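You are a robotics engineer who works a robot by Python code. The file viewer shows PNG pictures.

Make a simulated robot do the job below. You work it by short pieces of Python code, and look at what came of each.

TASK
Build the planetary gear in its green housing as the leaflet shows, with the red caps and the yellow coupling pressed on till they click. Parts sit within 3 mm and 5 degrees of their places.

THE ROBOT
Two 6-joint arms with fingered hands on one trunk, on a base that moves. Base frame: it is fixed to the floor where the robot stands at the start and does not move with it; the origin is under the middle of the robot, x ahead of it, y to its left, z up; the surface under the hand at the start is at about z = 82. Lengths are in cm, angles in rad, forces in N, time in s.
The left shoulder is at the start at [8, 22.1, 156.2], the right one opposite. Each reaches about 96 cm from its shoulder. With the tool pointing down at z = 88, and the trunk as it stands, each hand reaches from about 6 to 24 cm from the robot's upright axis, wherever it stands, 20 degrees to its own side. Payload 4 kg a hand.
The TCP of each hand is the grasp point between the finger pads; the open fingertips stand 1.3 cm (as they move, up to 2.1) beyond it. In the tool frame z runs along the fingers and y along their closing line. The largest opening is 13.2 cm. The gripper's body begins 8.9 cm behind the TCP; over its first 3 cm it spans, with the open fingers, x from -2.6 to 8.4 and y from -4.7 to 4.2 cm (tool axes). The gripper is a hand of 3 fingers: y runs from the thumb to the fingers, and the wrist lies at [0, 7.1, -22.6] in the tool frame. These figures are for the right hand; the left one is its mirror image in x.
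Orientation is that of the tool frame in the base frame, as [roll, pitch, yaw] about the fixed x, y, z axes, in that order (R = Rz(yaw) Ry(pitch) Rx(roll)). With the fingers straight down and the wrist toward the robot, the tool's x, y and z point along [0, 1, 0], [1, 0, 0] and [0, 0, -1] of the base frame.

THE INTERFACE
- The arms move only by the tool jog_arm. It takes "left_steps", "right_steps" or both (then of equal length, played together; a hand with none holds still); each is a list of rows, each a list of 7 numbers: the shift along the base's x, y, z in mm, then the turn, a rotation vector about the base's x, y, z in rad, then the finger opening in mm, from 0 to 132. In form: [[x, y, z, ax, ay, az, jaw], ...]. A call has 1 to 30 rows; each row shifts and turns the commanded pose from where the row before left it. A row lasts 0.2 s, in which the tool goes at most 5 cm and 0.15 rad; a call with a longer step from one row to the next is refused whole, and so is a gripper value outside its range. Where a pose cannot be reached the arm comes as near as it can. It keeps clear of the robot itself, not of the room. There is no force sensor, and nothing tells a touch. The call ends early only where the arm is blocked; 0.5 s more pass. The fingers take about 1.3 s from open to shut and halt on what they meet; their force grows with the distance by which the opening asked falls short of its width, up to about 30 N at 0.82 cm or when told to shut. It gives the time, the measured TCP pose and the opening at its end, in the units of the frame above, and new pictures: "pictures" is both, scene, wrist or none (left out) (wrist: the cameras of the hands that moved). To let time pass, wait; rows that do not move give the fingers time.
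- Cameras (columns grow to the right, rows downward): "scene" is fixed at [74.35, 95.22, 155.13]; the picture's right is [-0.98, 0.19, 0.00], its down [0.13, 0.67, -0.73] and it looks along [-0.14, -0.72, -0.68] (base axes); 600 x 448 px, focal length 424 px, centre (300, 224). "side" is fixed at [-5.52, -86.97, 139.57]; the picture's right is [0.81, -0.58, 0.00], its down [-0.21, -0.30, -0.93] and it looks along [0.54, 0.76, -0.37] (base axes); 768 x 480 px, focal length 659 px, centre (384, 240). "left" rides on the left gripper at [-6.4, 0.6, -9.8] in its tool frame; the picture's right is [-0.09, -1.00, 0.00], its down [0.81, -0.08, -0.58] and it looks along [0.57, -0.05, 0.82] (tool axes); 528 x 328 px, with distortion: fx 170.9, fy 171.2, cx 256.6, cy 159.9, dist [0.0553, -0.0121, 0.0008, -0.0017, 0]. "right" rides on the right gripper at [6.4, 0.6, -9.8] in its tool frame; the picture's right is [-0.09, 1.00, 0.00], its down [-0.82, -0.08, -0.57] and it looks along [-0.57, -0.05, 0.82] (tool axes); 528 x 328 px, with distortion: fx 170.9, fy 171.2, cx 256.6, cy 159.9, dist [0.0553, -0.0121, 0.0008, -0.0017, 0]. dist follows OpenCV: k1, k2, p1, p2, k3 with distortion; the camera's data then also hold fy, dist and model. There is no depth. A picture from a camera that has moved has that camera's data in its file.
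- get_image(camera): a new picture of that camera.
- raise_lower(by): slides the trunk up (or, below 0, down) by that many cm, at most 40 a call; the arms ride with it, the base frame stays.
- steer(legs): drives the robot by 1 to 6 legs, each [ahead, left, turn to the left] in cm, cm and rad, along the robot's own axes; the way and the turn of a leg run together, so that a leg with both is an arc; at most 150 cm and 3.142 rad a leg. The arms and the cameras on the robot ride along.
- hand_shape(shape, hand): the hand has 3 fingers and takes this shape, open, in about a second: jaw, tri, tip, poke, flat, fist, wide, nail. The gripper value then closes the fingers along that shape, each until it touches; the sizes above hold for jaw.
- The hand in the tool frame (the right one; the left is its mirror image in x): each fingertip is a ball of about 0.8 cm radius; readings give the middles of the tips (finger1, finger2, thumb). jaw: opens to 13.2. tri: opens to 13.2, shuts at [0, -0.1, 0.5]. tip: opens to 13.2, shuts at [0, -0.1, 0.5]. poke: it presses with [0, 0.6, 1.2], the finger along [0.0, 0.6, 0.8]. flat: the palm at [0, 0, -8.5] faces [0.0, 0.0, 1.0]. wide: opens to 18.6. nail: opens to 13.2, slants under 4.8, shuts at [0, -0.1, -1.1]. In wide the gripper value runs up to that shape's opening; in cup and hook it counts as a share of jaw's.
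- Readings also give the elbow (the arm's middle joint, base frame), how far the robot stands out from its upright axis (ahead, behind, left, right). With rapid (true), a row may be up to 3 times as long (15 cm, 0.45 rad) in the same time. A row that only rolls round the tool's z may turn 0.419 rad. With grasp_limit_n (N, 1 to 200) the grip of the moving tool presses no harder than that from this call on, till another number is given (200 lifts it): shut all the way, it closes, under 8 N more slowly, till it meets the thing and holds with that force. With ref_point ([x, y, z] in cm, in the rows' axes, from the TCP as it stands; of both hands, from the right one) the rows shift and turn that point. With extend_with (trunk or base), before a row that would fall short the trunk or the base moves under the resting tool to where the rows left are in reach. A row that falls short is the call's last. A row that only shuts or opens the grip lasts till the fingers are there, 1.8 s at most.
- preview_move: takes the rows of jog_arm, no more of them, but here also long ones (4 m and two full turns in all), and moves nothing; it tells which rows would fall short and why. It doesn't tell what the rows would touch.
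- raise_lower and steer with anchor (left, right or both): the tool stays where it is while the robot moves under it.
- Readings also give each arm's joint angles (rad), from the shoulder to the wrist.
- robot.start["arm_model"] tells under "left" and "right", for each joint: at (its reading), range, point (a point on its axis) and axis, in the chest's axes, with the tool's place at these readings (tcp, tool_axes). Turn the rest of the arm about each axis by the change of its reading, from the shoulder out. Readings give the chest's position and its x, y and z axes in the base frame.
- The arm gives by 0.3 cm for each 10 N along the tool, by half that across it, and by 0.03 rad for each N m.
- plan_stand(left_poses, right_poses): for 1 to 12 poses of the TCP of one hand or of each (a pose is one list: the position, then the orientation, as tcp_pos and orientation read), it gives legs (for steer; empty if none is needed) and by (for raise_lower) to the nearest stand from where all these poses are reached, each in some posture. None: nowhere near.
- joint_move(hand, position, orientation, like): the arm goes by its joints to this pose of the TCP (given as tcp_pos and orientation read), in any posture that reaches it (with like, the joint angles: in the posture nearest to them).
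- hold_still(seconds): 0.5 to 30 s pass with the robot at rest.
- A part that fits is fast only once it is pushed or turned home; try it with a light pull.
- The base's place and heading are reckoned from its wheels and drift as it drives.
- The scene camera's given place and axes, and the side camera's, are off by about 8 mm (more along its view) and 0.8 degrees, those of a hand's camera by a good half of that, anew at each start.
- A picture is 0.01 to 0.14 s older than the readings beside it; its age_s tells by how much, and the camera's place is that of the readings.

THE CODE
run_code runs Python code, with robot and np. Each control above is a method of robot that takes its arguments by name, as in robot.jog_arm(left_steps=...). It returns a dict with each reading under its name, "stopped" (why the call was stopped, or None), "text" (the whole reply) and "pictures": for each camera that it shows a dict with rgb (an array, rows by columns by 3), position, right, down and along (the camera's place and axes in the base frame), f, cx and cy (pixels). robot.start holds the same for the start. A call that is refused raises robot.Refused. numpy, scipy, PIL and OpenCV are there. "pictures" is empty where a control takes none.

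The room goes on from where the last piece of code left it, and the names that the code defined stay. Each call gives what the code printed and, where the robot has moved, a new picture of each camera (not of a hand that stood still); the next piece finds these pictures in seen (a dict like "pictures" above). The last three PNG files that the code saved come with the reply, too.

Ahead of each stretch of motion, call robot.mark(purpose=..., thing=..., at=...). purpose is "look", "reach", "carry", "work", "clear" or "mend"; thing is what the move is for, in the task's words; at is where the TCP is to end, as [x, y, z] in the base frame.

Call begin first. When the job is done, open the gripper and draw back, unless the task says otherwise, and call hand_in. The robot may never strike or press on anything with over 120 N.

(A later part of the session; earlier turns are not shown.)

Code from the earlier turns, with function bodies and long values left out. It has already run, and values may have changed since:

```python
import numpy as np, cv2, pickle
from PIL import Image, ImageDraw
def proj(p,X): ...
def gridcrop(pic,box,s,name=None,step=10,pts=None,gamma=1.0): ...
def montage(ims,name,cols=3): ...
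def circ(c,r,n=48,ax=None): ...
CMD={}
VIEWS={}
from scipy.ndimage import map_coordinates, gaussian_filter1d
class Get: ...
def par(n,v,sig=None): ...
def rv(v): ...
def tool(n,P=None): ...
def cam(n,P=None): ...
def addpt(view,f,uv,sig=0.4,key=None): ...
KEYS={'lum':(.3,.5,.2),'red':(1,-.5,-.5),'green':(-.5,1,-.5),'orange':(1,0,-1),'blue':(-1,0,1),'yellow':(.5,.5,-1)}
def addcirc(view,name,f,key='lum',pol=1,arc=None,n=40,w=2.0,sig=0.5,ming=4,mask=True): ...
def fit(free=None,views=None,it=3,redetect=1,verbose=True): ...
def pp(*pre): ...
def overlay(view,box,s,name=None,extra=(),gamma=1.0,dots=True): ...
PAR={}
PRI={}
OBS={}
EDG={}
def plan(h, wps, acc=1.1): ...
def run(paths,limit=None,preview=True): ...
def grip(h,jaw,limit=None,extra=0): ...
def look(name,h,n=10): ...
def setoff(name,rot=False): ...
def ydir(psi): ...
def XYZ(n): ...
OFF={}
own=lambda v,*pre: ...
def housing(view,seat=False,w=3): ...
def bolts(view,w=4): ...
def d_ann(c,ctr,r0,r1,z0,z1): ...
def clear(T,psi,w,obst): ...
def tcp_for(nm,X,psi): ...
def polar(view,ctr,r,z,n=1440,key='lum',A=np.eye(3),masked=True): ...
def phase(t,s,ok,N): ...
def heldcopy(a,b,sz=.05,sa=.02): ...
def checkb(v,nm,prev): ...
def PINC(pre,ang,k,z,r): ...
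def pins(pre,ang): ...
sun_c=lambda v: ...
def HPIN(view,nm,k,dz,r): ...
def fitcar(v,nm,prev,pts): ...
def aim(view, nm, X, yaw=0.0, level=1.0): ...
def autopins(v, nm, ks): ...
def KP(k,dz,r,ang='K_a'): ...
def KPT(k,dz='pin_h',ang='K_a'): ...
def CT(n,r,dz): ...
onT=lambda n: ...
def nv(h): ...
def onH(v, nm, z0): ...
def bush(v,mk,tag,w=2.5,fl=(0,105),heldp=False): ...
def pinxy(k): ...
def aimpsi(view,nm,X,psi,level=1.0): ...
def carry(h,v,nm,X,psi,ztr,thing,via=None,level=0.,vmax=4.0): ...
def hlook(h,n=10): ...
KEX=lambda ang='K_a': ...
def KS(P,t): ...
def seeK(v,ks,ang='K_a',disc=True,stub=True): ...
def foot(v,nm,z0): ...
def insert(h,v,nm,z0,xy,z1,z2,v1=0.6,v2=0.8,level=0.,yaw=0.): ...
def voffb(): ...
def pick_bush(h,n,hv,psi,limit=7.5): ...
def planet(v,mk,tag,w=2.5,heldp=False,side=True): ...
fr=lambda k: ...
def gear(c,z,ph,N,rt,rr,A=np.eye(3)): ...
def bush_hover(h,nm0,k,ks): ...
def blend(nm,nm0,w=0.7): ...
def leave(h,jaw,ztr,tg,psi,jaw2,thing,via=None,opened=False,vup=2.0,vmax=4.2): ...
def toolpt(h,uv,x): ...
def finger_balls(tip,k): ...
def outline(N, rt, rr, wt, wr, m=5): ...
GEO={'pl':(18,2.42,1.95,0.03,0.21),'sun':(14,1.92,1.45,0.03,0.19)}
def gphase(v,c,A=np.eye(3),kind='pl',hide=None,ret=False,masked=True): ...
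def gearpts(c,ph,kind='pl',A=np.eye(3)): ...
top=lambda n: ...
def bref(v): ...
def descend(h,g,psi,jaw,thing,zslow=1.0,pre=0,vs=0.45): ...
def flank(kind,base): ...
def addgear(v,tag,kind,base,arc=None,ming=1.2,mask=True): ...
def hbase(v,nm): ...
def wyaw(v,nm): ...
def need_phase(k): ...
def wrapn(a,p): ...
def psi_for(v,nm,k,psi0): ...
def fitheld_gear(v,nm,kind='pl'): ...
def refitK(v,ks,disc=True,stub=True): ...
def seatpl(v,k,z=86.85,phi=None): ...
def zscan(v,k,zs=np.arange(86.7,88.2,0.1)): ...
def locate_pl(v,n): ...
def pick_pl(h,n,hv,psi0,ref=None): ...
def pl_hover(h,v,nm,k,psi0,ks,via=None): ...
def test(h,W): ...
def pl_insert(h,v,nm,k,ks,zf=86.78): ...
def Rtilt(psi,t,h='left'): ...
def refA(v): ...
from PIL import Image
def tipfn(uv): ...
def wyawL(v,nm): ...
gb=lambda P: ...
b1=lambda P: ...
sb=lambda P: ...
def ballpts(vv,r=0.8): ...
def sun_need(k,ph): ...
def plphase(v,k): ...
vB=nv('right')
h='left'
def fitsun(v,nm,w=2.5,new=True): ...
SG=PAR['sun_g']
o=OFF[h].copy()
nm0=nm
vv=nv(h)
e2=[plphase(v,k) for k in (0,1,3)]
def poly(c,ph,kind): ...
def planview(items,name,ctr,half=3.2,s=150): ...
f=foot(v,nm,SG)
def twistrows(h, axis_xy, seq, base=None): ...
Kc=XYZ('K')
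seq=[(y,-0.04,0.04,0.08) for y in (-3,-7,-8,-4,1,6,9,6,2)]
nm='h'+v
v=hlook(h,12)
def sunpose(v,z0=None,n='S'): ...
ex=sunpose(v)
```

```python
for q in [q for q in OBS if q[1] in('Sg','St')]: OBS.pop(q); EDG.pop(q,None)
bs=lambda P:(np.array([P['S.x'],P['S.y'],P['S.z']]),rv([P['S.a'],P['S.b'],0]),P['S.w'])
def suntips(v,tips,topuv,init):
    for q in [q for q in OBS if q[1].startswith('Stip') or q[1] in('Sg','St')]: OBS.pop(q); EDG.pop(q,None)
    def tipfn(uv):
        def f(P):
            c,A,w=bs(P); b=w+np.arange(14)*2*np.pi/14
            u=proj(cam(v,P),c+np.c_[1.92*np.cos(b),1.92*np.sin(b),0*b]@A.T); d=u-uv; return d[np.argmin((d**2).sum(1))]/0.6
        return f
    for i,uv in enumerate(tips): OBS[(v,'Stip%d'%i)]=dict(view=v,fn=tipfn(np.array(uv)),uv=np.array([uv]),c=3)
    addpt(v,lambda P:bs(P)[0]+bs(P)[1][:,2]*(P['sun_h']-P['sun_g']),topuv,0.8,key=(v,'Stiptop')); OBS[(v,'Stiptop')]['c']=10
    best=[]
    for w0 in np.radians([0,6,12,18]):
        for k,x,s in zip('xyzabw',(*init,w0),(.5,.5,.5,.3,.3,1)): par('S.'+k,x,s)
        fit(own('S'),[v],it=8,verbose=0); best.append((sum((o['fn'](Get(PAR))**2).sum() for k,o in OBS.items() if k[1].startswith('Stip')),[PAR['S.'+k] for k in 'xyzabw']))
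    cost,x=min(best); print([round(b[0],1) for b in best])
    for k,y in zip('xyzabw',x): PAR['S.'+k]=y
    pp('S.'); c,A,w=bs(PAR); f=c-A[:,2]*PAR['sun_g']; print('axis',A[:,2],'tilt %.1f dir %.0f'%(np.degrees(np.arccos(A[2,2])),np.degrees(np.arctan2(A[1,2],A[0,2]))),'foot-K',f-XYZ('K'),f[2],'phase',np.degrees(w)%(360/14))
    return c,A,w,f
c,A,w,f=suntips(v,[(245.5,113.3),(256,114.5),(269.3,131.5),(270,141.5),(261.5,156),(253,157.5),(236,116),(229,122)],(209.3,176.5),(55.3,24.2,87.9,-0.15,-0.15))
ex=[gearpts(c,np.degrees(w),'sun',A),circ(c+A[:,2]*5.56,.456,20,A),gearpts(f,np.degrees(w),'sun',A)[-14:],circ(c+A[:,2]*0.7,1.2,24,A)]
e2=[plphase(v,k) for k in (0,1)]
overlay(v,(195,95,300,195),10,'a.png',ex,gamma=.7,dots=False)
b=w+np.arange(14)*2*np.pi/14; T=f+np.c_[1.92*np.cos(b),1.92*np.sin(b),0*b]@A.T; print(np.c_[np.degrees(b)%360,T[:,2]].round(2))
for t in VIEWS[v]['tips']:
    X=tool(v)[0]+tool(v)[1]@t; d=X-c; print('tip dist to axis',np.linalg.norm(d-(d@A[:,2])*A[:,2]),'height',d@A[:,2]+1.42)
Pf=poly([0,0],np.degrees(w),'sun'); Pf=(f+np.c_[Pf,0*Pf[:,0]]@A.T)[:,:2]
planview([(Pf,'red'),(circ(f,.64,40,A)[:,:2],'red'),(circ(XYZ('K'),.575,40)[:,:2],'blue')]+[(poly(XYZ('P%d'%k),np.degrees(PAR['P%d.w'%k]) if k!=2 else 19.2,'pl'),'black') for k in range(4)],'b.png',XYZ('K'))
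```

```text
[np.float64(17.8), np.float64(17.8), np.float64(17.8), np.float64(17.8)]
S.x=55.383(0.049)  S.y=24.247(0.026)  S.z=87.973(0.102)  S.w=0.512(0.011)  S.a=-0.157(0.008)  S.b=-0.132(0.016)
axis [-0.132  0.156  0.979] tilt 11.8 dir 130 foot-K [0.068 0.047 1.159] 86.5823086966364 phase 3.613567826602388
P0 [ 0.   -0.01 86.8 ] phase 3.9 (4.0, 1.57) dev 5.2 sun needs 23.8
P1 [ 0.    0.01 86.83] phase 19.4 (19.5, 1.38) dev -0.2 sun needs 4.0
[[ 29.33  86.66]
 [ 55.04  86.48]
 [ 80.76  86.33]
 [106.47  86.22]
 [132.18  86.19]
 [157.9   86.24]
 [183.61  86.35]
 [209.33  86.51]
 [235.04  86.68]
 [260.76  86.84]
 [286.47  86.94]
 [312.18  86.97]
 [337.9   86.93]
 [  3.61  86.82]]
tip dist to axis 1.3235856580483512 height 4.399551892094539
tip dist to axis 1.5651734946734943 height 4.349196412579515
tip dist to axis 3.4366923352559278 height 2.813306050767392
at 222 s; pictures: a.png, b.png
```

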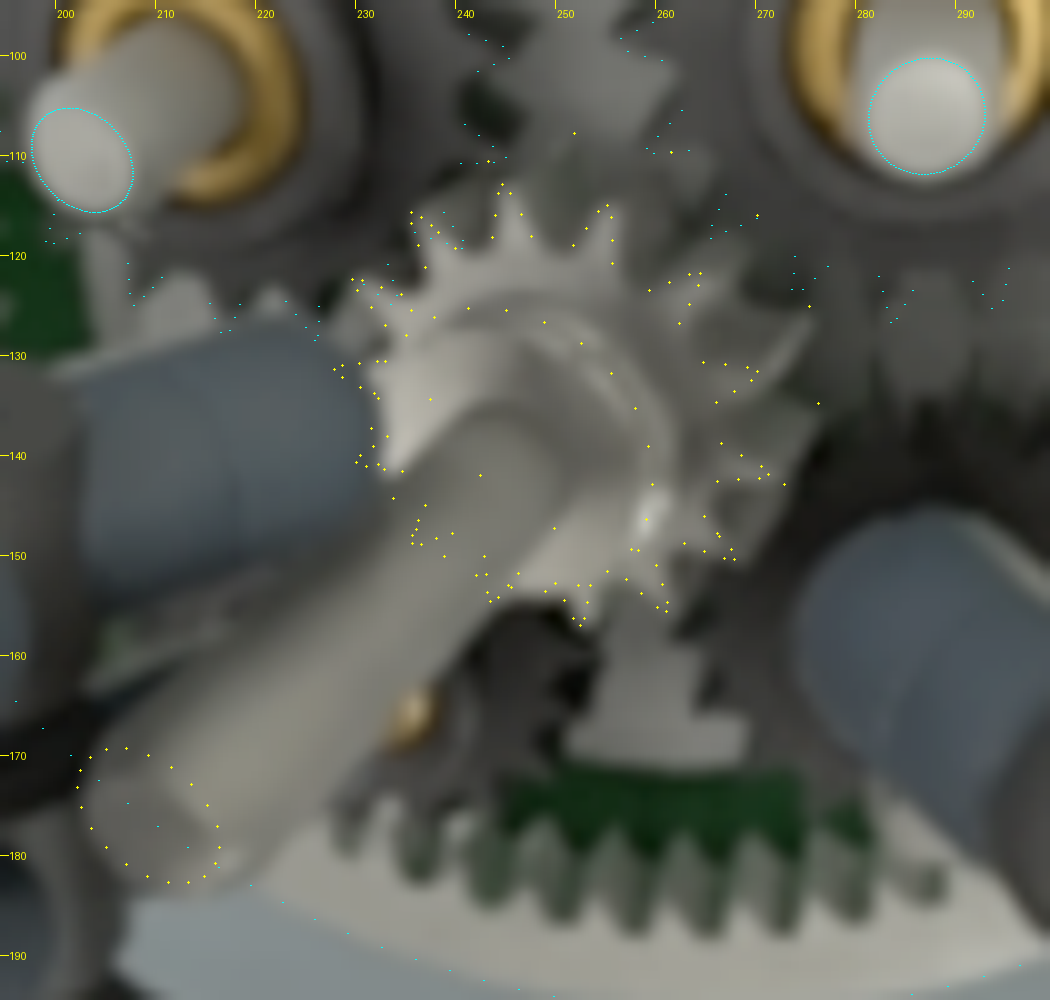

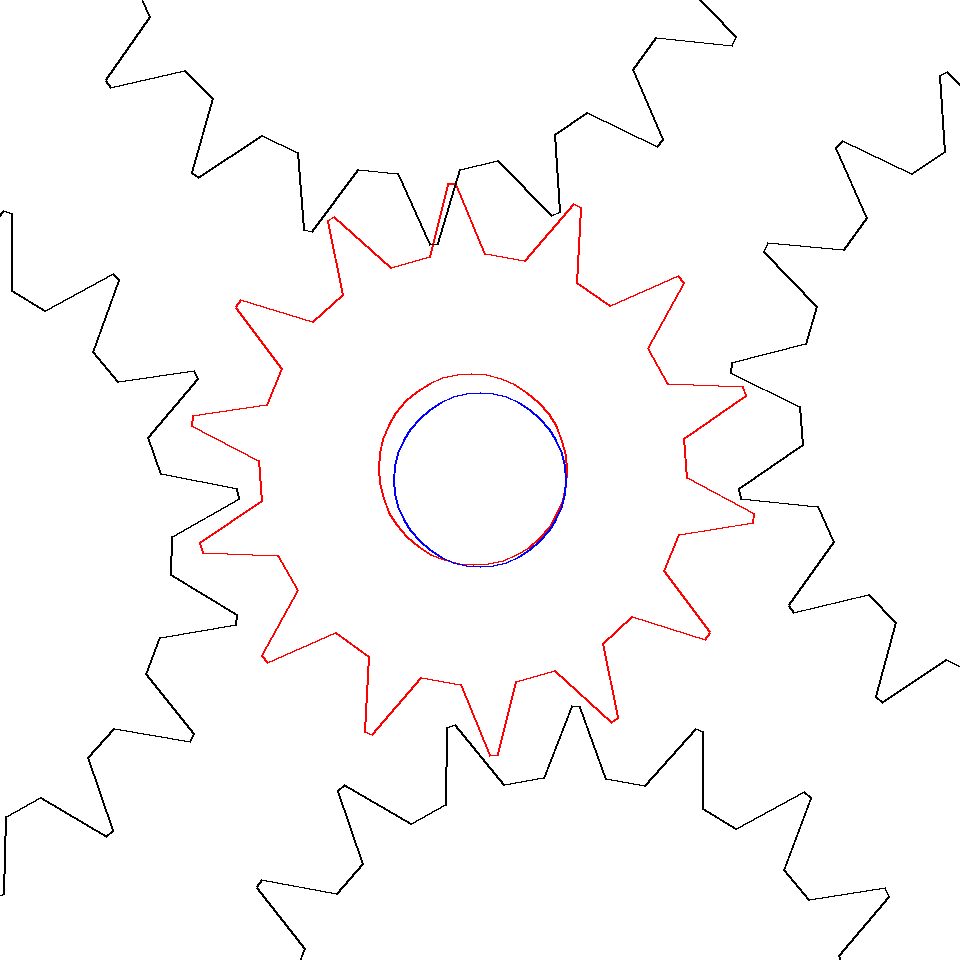

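```python
h='left'; OFF[h]=np.array([0.30,0.13,0.09]); Kc=np.array([PAR['K.x']+0.01,PAR['K.y']-0.03,0])
Rc=CMD[h][1]; Rtrue=tool(v)[1]
def sunrow(lean,yaw,z,jaw):
    D=rv([0,0,np.radians(yaw)]); X=Kc+lean*ydir(130)+[0,0,z]
    return (X-D@Rtrue@[0,0.45,0.45]-OFF[h],D@Rc,jaw)
zg=91.05
rows=[sunrow(0.3,0,90.7,22),sunrow(0.5,0,zg,14),sunrow(0.5,0,zg,1.5)]
rows+=[sunrow(0.5,y,zg-d,1.5) for y,d in ((-2.5,0.03),(-5.5,0.06),(-8,0.1))]
rows+=[sunrow(l,y,zg-d,1.5) for l,y,d in ((0.35,-8,0.2),(0.18,-7,0.35),(0.05,-6,0.5),(0,-5.5,0.6))]
print(CMD[h][0],[r_[0].round(2) for r_ in rows[:3]])
robot.mark(purpose='mend',thing='sun gear',at=list(map(float,rows[-1][0]+OFF[h])))
r=run({h:rows},limit=6)
o=OFF[h].copy(); v=hlook(h,10); OFF[h]=o
gridcrop(VIEWS[v],(185,60,325,200),8,'a.png',gamma=.7)
```

```text
[55.553 23.332 90.703] [array([55.36, 23.66, 90.98]), array([55.23, 23.81, 91.33]), array([55.23, 23.81, 91.33])]
rows 10 t 226.4 stopped None chest [16.87, 10.16, 141.05]
  left [55.77, 23.57, 90.87] vs aim [-0.04  0.04  0.05] tilt [-5.61  7.53] psi 124.9 w 0.04 tips [[-1.17, 1.43, 0.47], [1.3, 0.5, 0.59], [-0.02, -0.57, 0.36]]
L57 tool [55.783 23.63  90.8  ] psi 124.93 tilt [-5.66  7.57] OFF [0.273 0.234 0.069] rot off [0.03 0.09 0.06]
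at 226 s; pictures: scene, left, side, a.png
```

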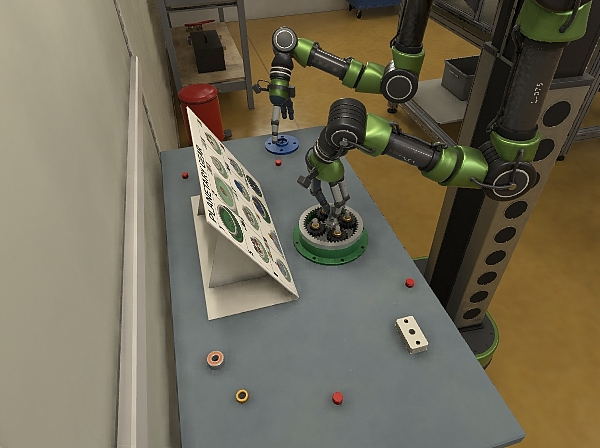

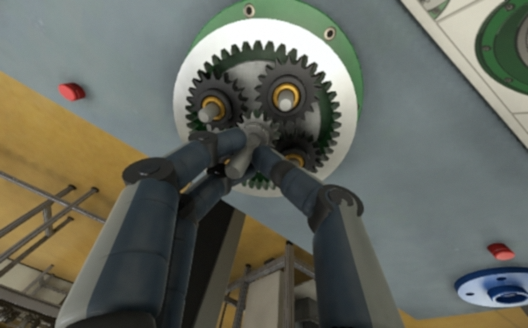

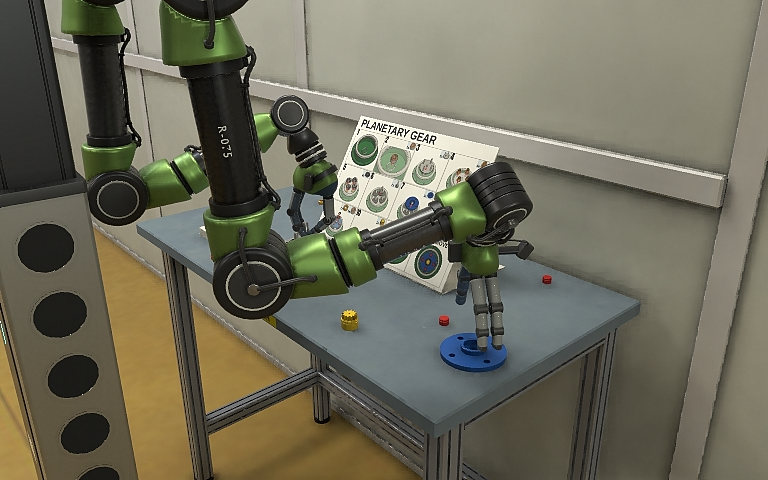

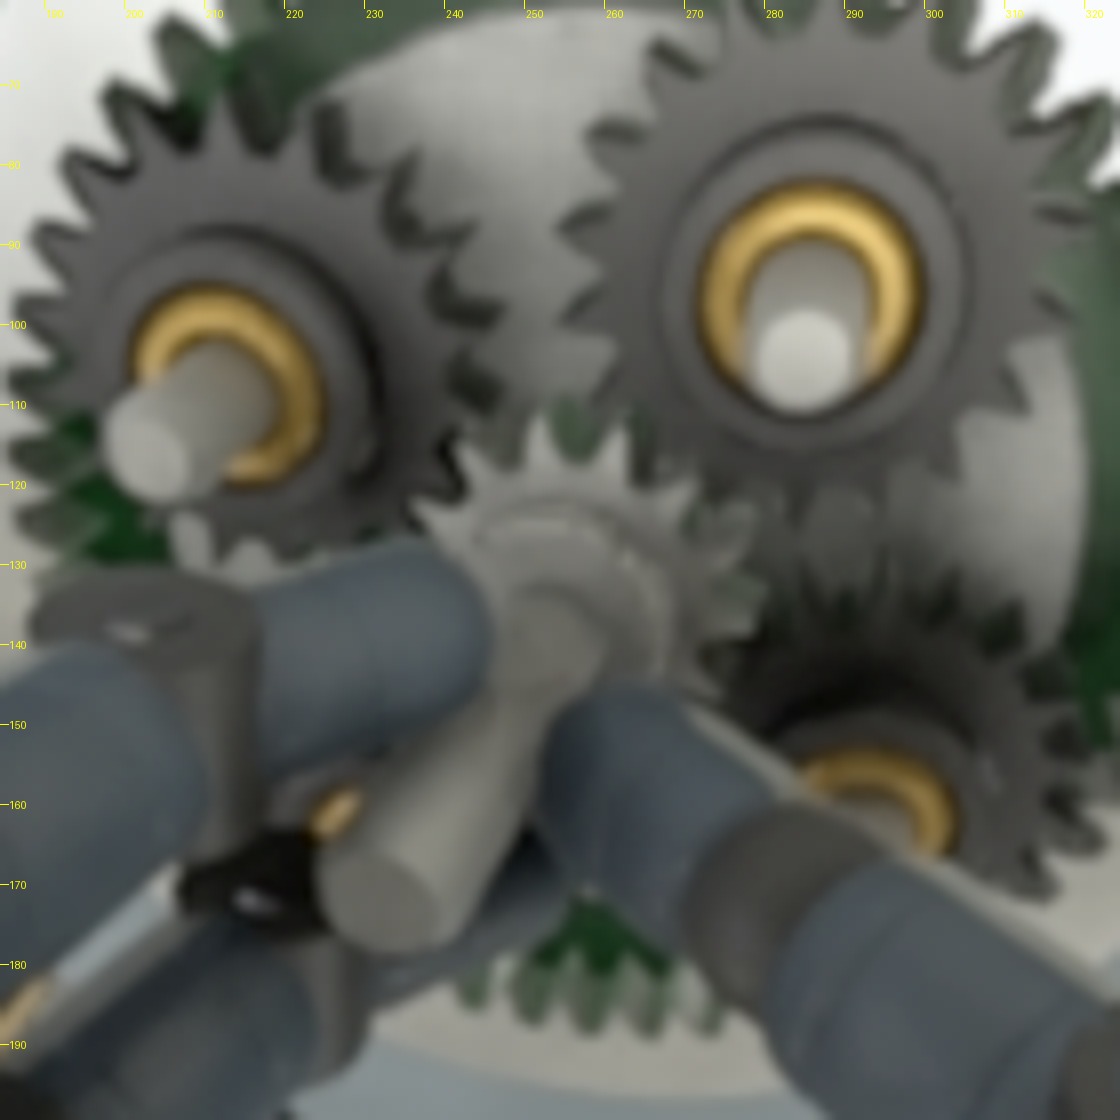

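```python
c,A,w,f=suntips(v,[(252,110.5),(262,112),(242,115),(235.7,122.3),(271.3,118.5)],(231.5,172.3),(55.5,24.1,87.4,-0.05,-0.05))
ex=[gearpts(c,np.degrees(w),'sun',A),circ(c+A[:,2]*5.56,.456,20,A),gearpts(f,np.degrees(w),'sun',A)[-14:],circ(c+A[:,2]*0.7,1.2,24,A)]
refitK(v,[0,1],stub=False,disc=False); OFF[h]=o
e2=[plphase(v,k) for k in (0,1,3)]
overlay(v,(205,90,310,190),10,'a.png',ex,gamma=.7,dots=False)
for t in VIEWS[v]['tips']:
    X=tool(v)[0]+tool(v)[1]@t; d=X-c; print('tip dist to axis',np.linalg.norm(d-(d@A[:,2])*A[:,2]),'height',d@A[:,2]+1.42)
```

```text
[np.float64(3.3), np.float64(3.3), np.float64(3.3), np.float64(3.3)]
S.x=55.721(0.081)  S.y=24.131(0.033)  S.z=87.506(0.208)  S.w=0.002(0.020)  S.a=-0.089(0.012)  S.b=-0.015(0.022)
axis [-0.015  0.089  0.996] tilt 5.2 dir 100 foot-K [0.241 0.026 0.669] 86.09189625187742 phase 0.1356744768390916
K [-0.07   0.09   2.096] 6.92 [(0, 16), (1, 14)]
L57 tool [55.784 23.63  90.797] psi 124.93 tilt [-5.67  7.57] OFF [0.274 0.234 0.066] rot off [0.03 0.1  0.06]
P0 [ 0.    0.01 86.82] phase 3.6 (3.8, 1.70) dev 5.2 sun needs 24.1
P1 [ 0.04  0.02 86.82] phase 0.9 (1.0, 1.31) dev 1.5 sun needs 1.8
P3 [-0.01  0.01 86.81] phase 3.2 (3.0, 1.27) dev 0.8 sun needs 24.6
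tip dist to axis 1.1327889347004998 height 4.584794255247257
tip dist to axis 1.6457939520618399 height 4.160032755506187
tip dist to axis 1.2215526721553278 height 4.164444354029954
at 226 s; pictures: a.png
```

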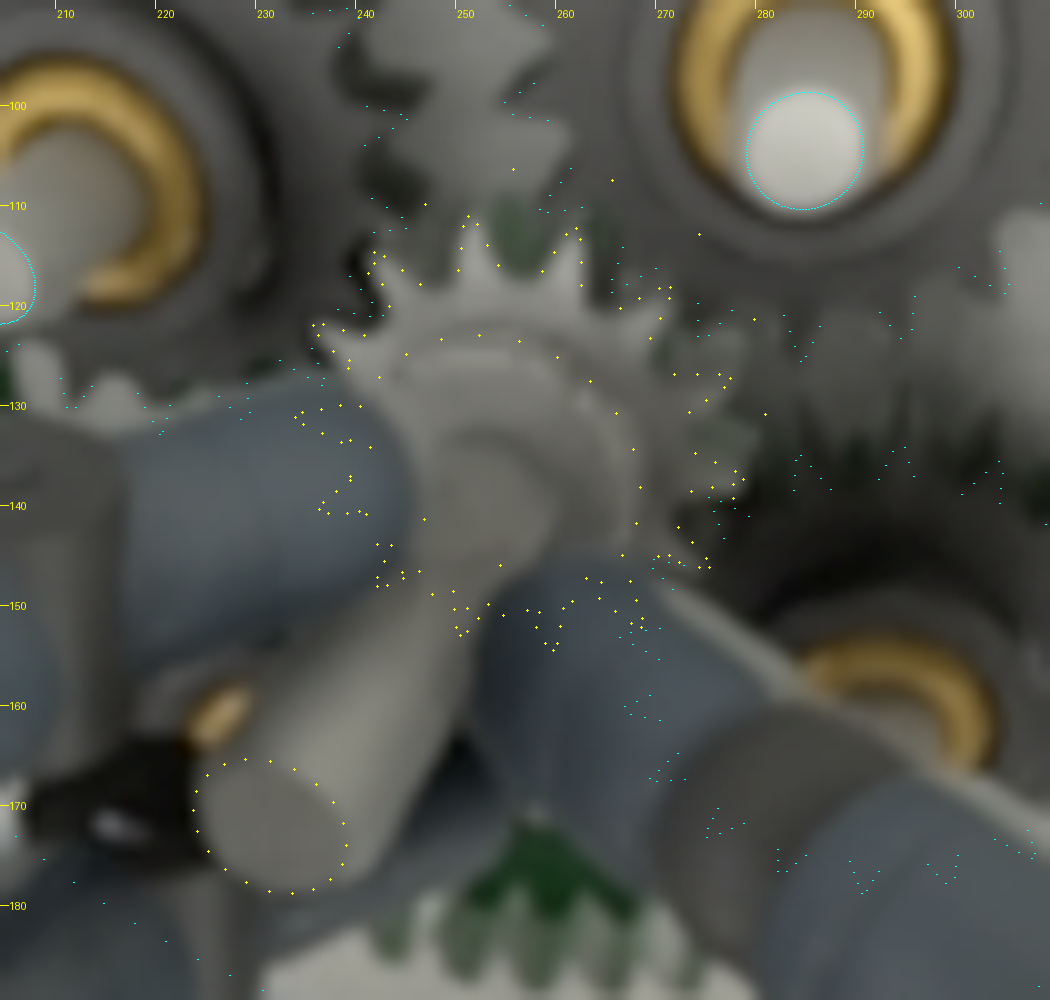

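```python
robot.mark(purpose='clear',thing='sun gear',at=list(map(float,CMD[h][0]+OFF[h])))
grip(h,28)
v=hlook(h,12); refitK(v,[0,1],stub=False,disc=False)
ex=sunpose(v)
overlay(v,(185,60,325,200),8,'a.png',ex,gamma=.7,dots=False)
```

```text
rows 1 t 227.6 stopped None chest [16.87, 10.16, 141.06]
  left [55.75, 23.55, 90.92] vs aim [-0.06  0.02  0.1 ] tilt [-5.56  7.57] psi 124.9 w 2.87 tips [[-1.21, 2.37, 0.53], [1.29, 2.19, 0.5], [-0.06, -2.37, 0.29]]
L58 tool [55.766 23.608 90.856] psi 124.91 tilt [-5.62  7.59] OFF [0.256 0.212 0.125] rot off [0.05 0.06 0.03]
K [-0.074  0.079  2.096] 7.02 [(0, 16), (1, 14)]
L58 tool [55.767 23.611 90.852] psi 124.91 tilt [-5.63  7.57] OFF [0.257 0.215 0.121] rot off [0.03 0.06 0.03]
[(0.886, 86.8, 24.75), (0.846, 86.9, 24.5), (0.751, 87.0, 22.75), (0.692, 87.1, 21.5), (0.623, 87.2, 20.0), (0.549, 87.3, 18.25), (0.52, 87.4, 8.75), (0.535, 87.5, 11.75), (0.527, 87.6, 12.25), (0.466, 87.7, 9.5), (0.449, 87.8, 17.25), (0.456, 87.9, 20.5), (0.444, 88.0, 20.25), (0.43, 88.1, 21.0), (0.429, 88.2, 0.25), (0.42, 88.3, 0.0), (0.43, 88.4, 22.0)]
S.x=55.618(0.034)  S.y=24.001(0.016)  S.z=87.072(0.071)  S.w=0.439(0.005)  S.a=-0.005(0.004)  S.b=0.010(0.006)
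sun foot z 85.65 phase 25.1
at 228 s; pictures: scene, left, side, a.png
```

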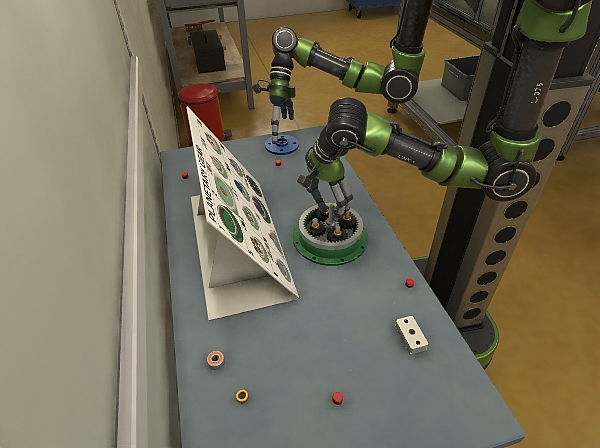

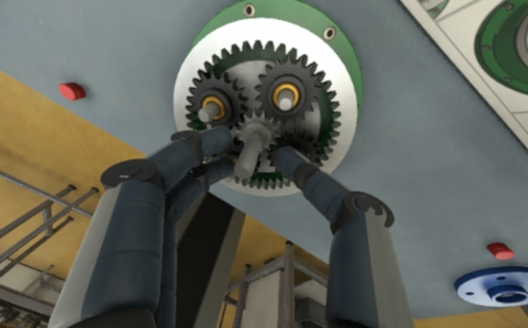

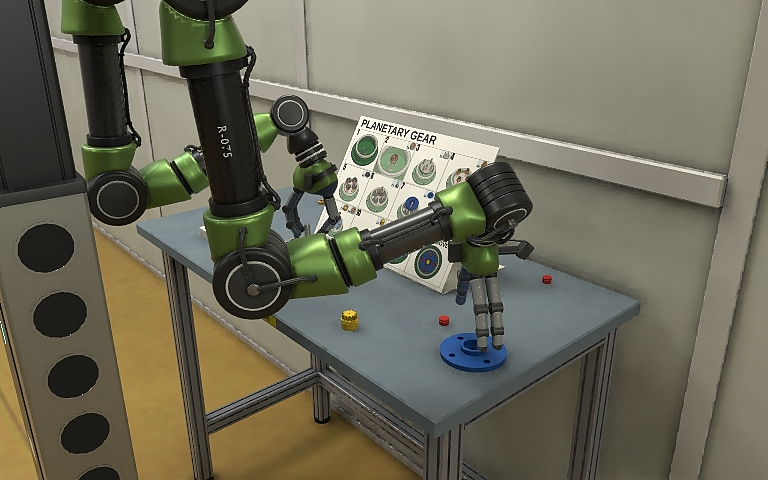

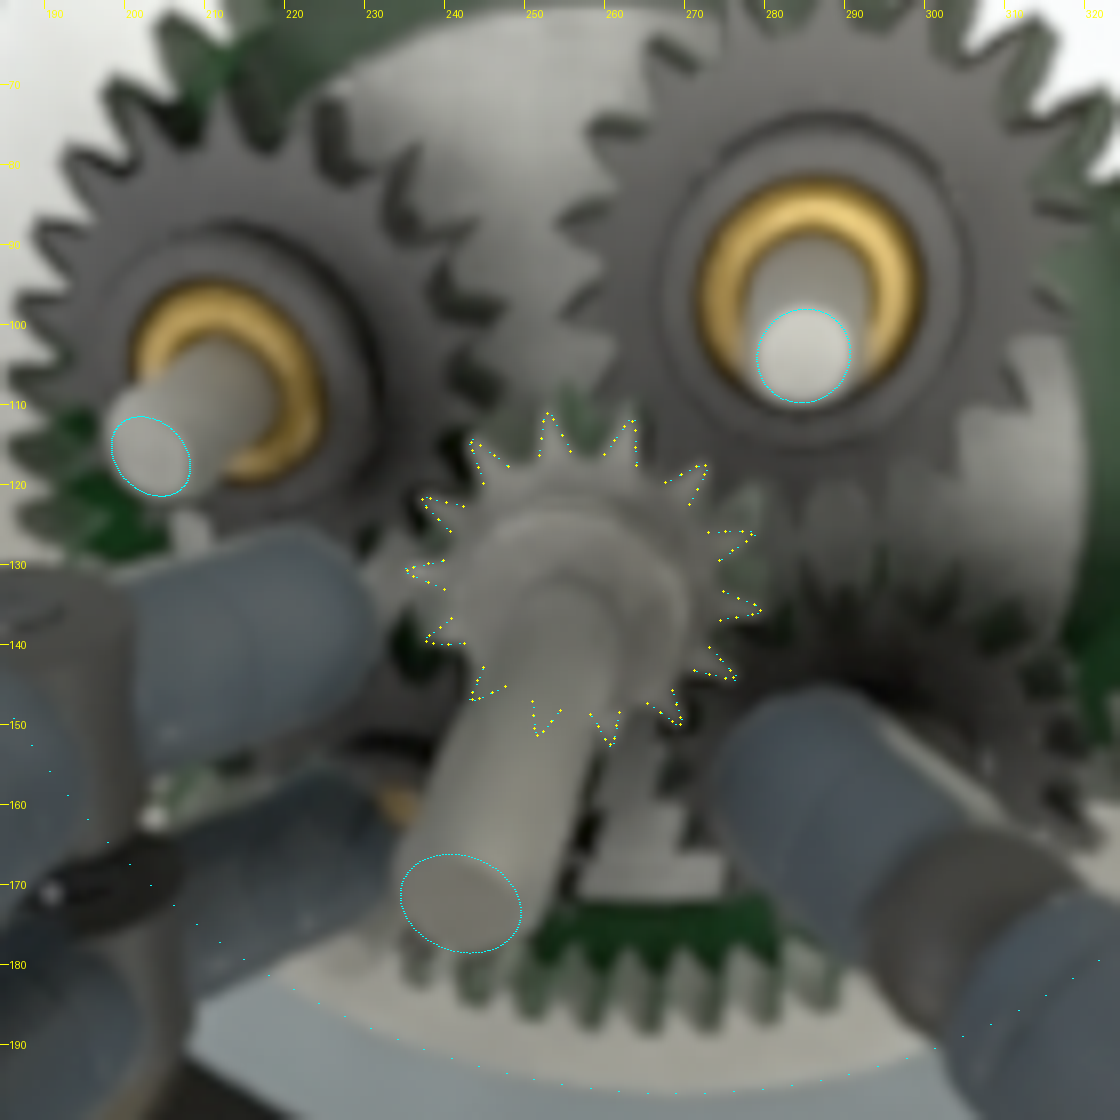

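```python
v=vB
for k,x in dict(bl_r=5.4,bl_t=0.8,bl_ro=2.0,bl_ri=1.63,bl_h=1.6,bl_rh=0.58,bl_rc=0.72,bl_f=0.8,bl_0=0.0).items(): par(k,x,0.3)
PRI['bl_0']=(0,0.001)
par('blue.x',60.45); par('blue.y',-20.25); par('blue.w',np.radians(-11))
def hole(n,k):
    def f(P,t):
        a=P[n+'.w']+k*np.pi/2; return np.c_[P[n+'.x']+P['pin_R']*np.cos(a)+P['bl_rh']*np.cos(t),P[n+'.y']+P['pin_R']*np.sin(a)+P['bl_rh']*np.sin(t),P['tab']+P['bl_t']+0*t]
    return f
KEYS['bl']=(0,.3,.7)
def bluefit(v,w=3,side=True):
    addcirc(v,'blo',CT('blue','bl_r','bl_t'),'blue',1,n=72,w=w,arc=(70,180) if side else None,ming=3)
    if side:
        addcirc(v,'blo2',CT('blue','bl_r','bl_t'),'bl',1,n=72,w=2,arc=(0,45),ming=3)
        addcirc(v,'blo3',CT('blue','bl_r','bl_0'),'bl',-1,n=72,w=2,arc=(0,45),ming=3)
        addcirc(v,'blh',CT('blue','bl_ro','bl_h'),'bl',1,n=40,w=1.6,arc=(0,55),ming=3)
        addcirc(v,'blh2',CT('blue','bl_ro','bl_t'),'bl',-1,n=40,w=1.6,arc=(0,55),ming=3)
    addcirc(v,'bli',CT('blue','bl_ri','bl_h'),'bl',-1,n=40,w=1.6,arc=(100,180) if side else None,ming=3)
    for k in range(4): addcirc(v,'blk%d'%k,hole('blue',k),'bl',-1,n=16,w=w,ming=4)
bluefit(vB,4,side=False); fit(own('blue'),[vB],redetect=3,verbose=0); pp('blue.')
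VS=[vB,'R31','R32']
for vv in ('R31','R32'): bluefit(vv,3)
fr_=lambda k:k.startswith('blue.') or k in('bl_r','bl_t','bl_ro','bl_ri','bl_h','bl_rh') or any(k.startswith(x+'.') for x in ('R31','R32'))
fit(fr_,VS,redetect=4); pp('blue.','bl_')
ims=[]
for vv,s,hw in ((vB,6,62),('R31',6,62)):
    u=proj(cam(vv),[60.45,-20.25,83])[0].astype(int); ims.append(overlay(vv,(u[0]-hw,max(0,u[1]-hw-10),u[0]+hw,u[1]+hw-10),s,None,[circ([PAR['blue.x'],PAR['blue.y'],82.7],.72,20)],gamma=.75,dots=False))
montage(ims,'a.png',2)
u=proj(cam('R32'),[60.45,-20.25,83])[0].astype(int); overlay('R32',(u[0]-85,u[1]-75,u[0]+60,u[1]+45),9,'b.png',gamma=.7,dots=False)
```

```text
blue.x=60.469(0.006)  blue.y=-20.326(0.006)  blue.w=-0.192(0.003)
('R31', 'bushCf') 28 med 0.26 mean 0.12
('R32', 'bushCf') 28 med 0.28 mean 0.12
('R31', 'blh') 12 med 0.30 mean -0.22
('R32', 'blh2') 12 med 0.26 mean 0.26
('R32', 'bli') 18 med 0.26 mean -0.19
bl_r=5.393(0.006)  bl_t=0.825(0.012)  bl_ro=2.012(0.010)  bl_ri=1.677(0.007)  bl_h=1.622(0.014)  bl_rh=0.521(0.004)  bl_rc=0.720(-1.000)  bl_f=0.800(-1.000)  bl_0=0.000(-1.000)  blue.x=60.468(0.007)  blue.y=-20.334(0.006)  blue.w=-0.192(0.001)
at 228 s; pictures: a.png, b.png
```

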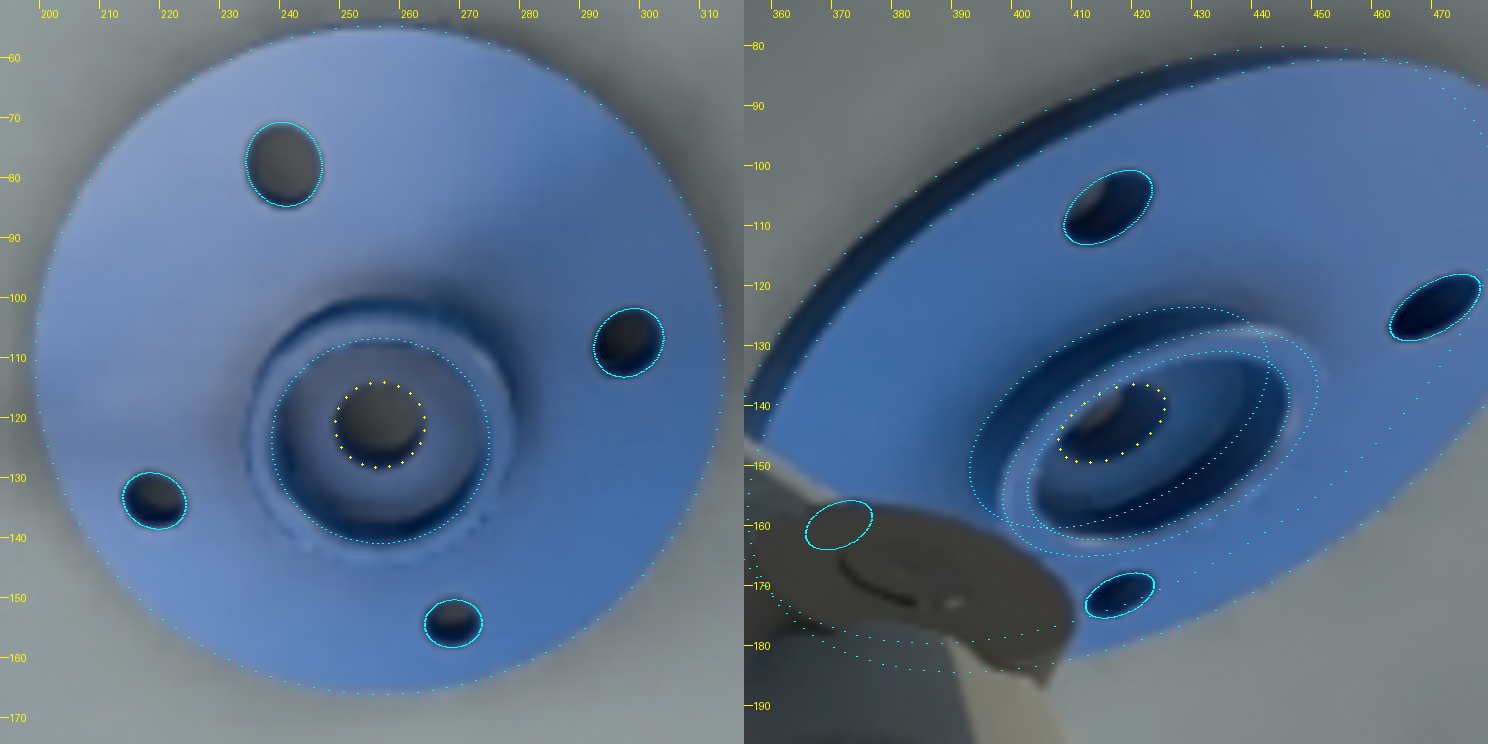

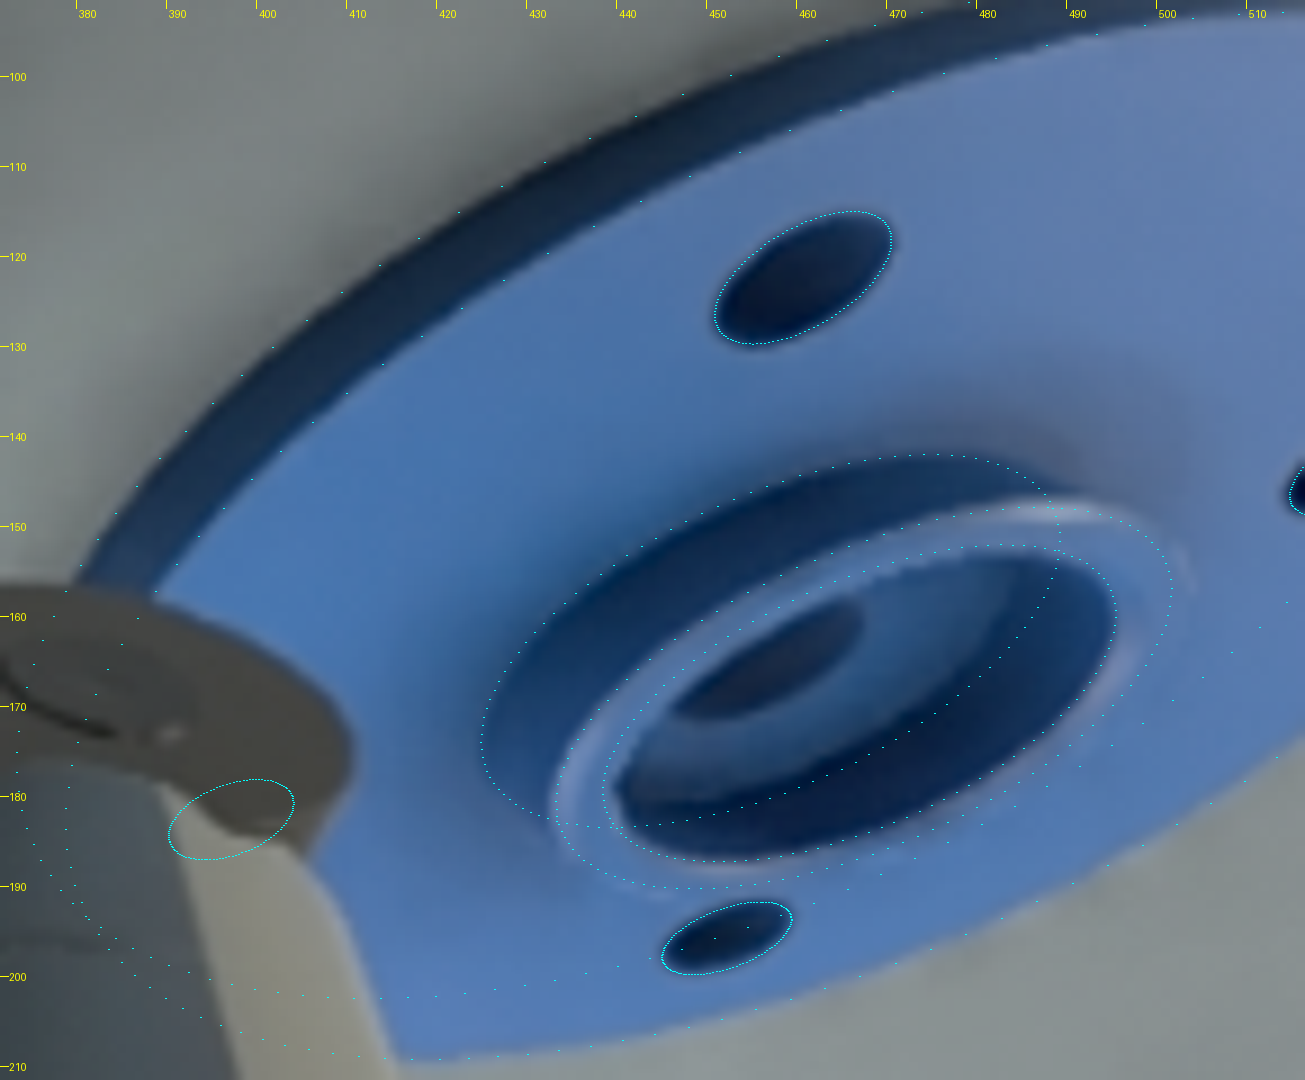

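```python
setoff(vB); OFF['right'][2]=0.03
psiB=-115.0
gB=np.array([PAR['blue.x'],PAR['blue.y'],83.2])-0.06*ydir(psiB)
pr=plan('right',[dict(p=gB+[0,0,2.4],psi=psiB,jaw=120,v=1.5),dict(p=gB+[0,0,0.9],jaw=118,v=0.9),dict(p=gB,v=0.4)])
h='left'; t0=CMD[h][0]+OFF[h]; tg=np.array([64.03,63.5,87.0])
W=[dict(p=[t0[0],t0[1],95.6],v=2.0,r=1.2,r2=4),dict(p=[59,44,94],psi=128,jaw=34,v=4.4,r=8),dict(p=[tg[0],tg[1],91.5],psi=130,v=4.4,r=3.5),dict(p=tg,v=2)]
pl=plan(h,W); print(len(pl),len(pr))
pr=[tuple(CMD['right'])]*max(0,len(pl)-len(pr))+pr
robot.mark(purpose='reach',thing='blue plate',at=list(map(float,gB)))
run({'left':pl,'right':pr})
vD=nv('left'); look(vD,'left',12)
h='right'; v=nv(h); look(v,h,8); bluefit(v,3); fit(own(v),[v],redetect=3,verbose=0); o=OFF[h].copy(); setoff(v); print('miss',tool(v)[0]-gB)
overlay(v,(140,60,390,230),5,'a.png',gamma=.75,dots=False)
u=proj(cam(vD),[64.03,63.5,82.6])[0].astype(int); gridcrop(cam(vD),(u[0]-30,u[1]-30,u[0]+30,u[1]+30),12,'b.png',gamma=.8)
```

```text
R54 tool [ 60.291 -20.362  88.564] psi -115.18 tilt [-0.01 -0.07] OFF [0.191 0.108 0.004] rot off [-0.12  0.01  0.12]
20 7
rows 20 t 233.1 stopped None chest [16.89, 10.32, 141.07]
  left [64.14, 63.54, 86.86] vs aim [ 0.11  0.04 -0.14] tilt [-0.07 -0.18] psi 130.2 w 3.32 tips [[-1.12, 2.52, 0.57], [1.2, 2.48, 0.6], [0.02, -2.64, 0.38]]
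  right [60.64, -20.3, 83.35] vs aim [ 0.15 -0.02  0.15] tilt [ 0.02 -0.24] psi -115.2 w 11.57 tips [[1.2, 6.36, 0.65], [-1.18, 6.5, 0.62], [-0.04, -6.45, 0.46]]
R55 tool [ 60.578 -20.225  83.277] psi -115.16 tilt [ 0.05 -0.26] OFF [0.275 0.162 0.107] rot off [-0.31 -0.05  0.14]
miss [0.084 0.054 0.077]
at 233 s; pictures: scene, right, left, side, a.png, b.png
```

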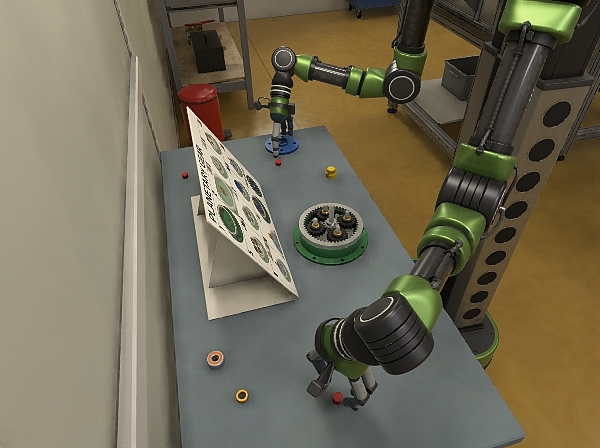

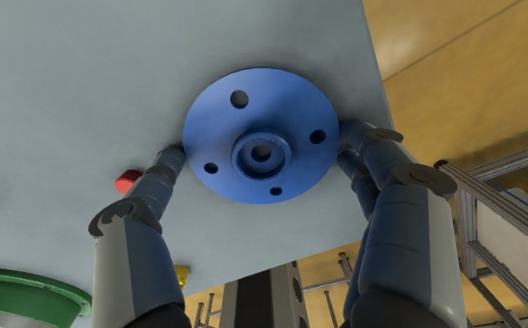

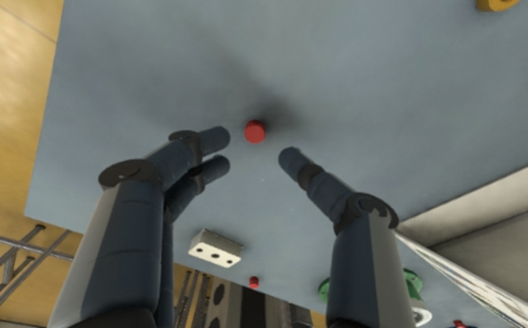

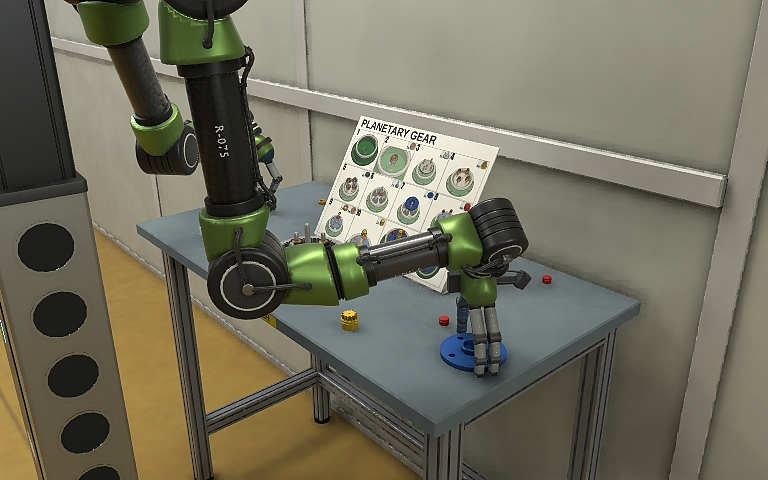

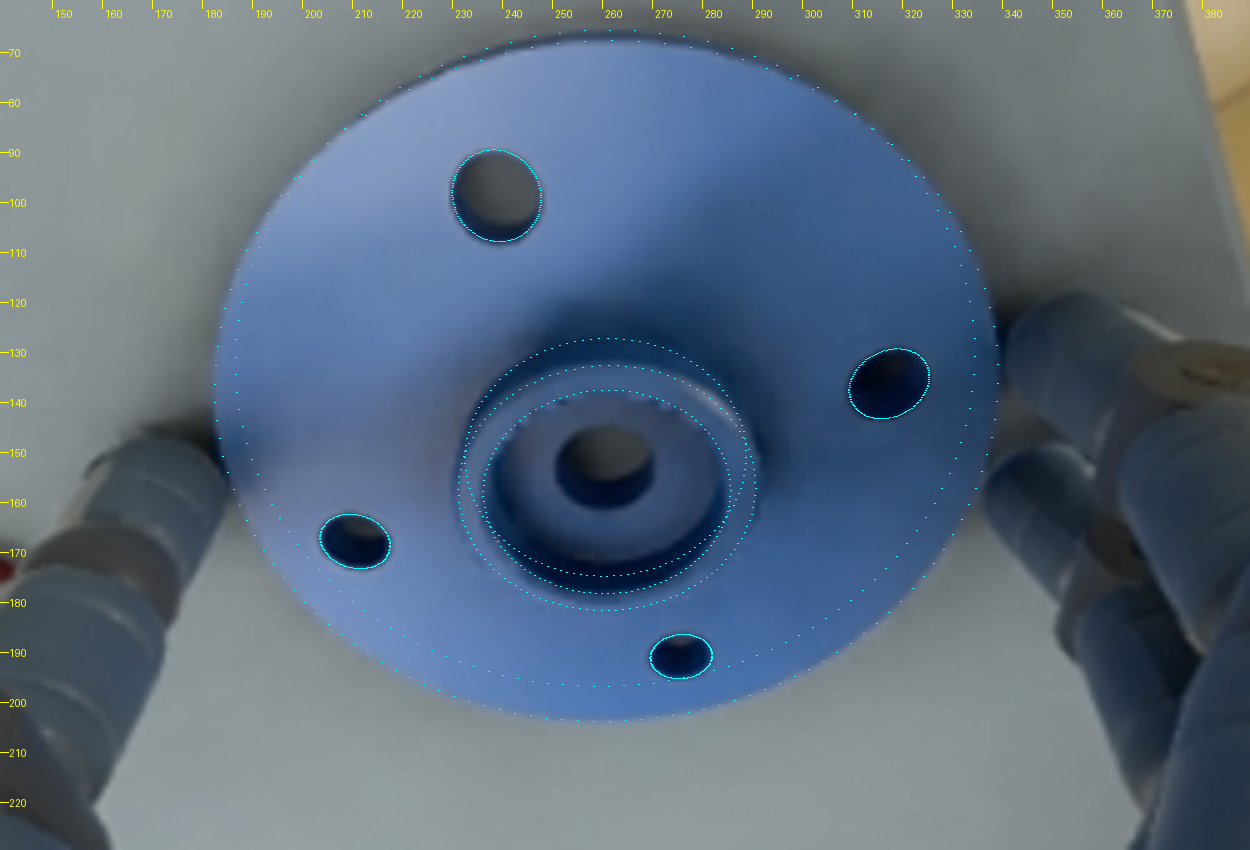

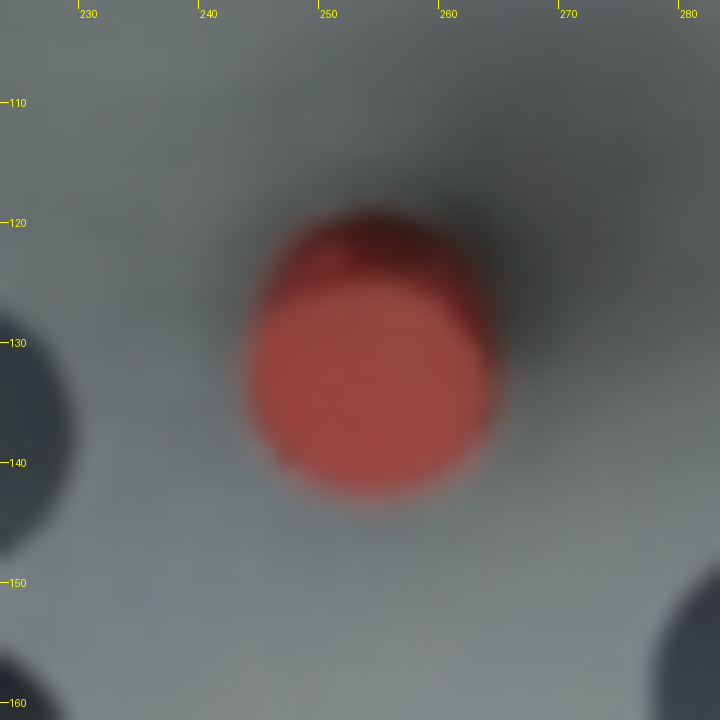

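```python
vpre=v
r=grip(h,0,limit=22,extra=1)
v=nv(h); look(v,h,5); bluefit(v,3); fit(own(v),[v],redetect=3,verbose=0); setoff(v)
T,R=tool(v); c=R.T@(np.array([PAR['blue.x'],PAR['blue.y'],82.73])-T); print('plate top centre in tool',c,[np.hypot(*(t-c)[:2]).round(2) for t in VIEWS[v]['tips']])
```

```text
rows 2 t 234.2 stopped None chest [16.87, 10.32, 141.08]
  right [60.61, -20.34, 83.4] vs aim [ 0.03 -0.11  0.12] tilt [-0.14 -0.29] psi -115.3 w 10.66 tips [[1.18, 6.0, 0.6], [-1.18, 5.99, 0.61], [0.01, -5.71, 0.5]]
R56 tool [ 60.618 -20.113  83.298] psi -115.21 tilt [-0.04 -0.39] OFF [0.316 0.275 0.128] rot off [-0.44  0.04  0.09]
plate top centre in tool [-0.043  0.261  0.569] [np.float64(5.87), np.float64(5.84), np.float64(5.97)]
at 234 s; pictures: scene, right, side
```

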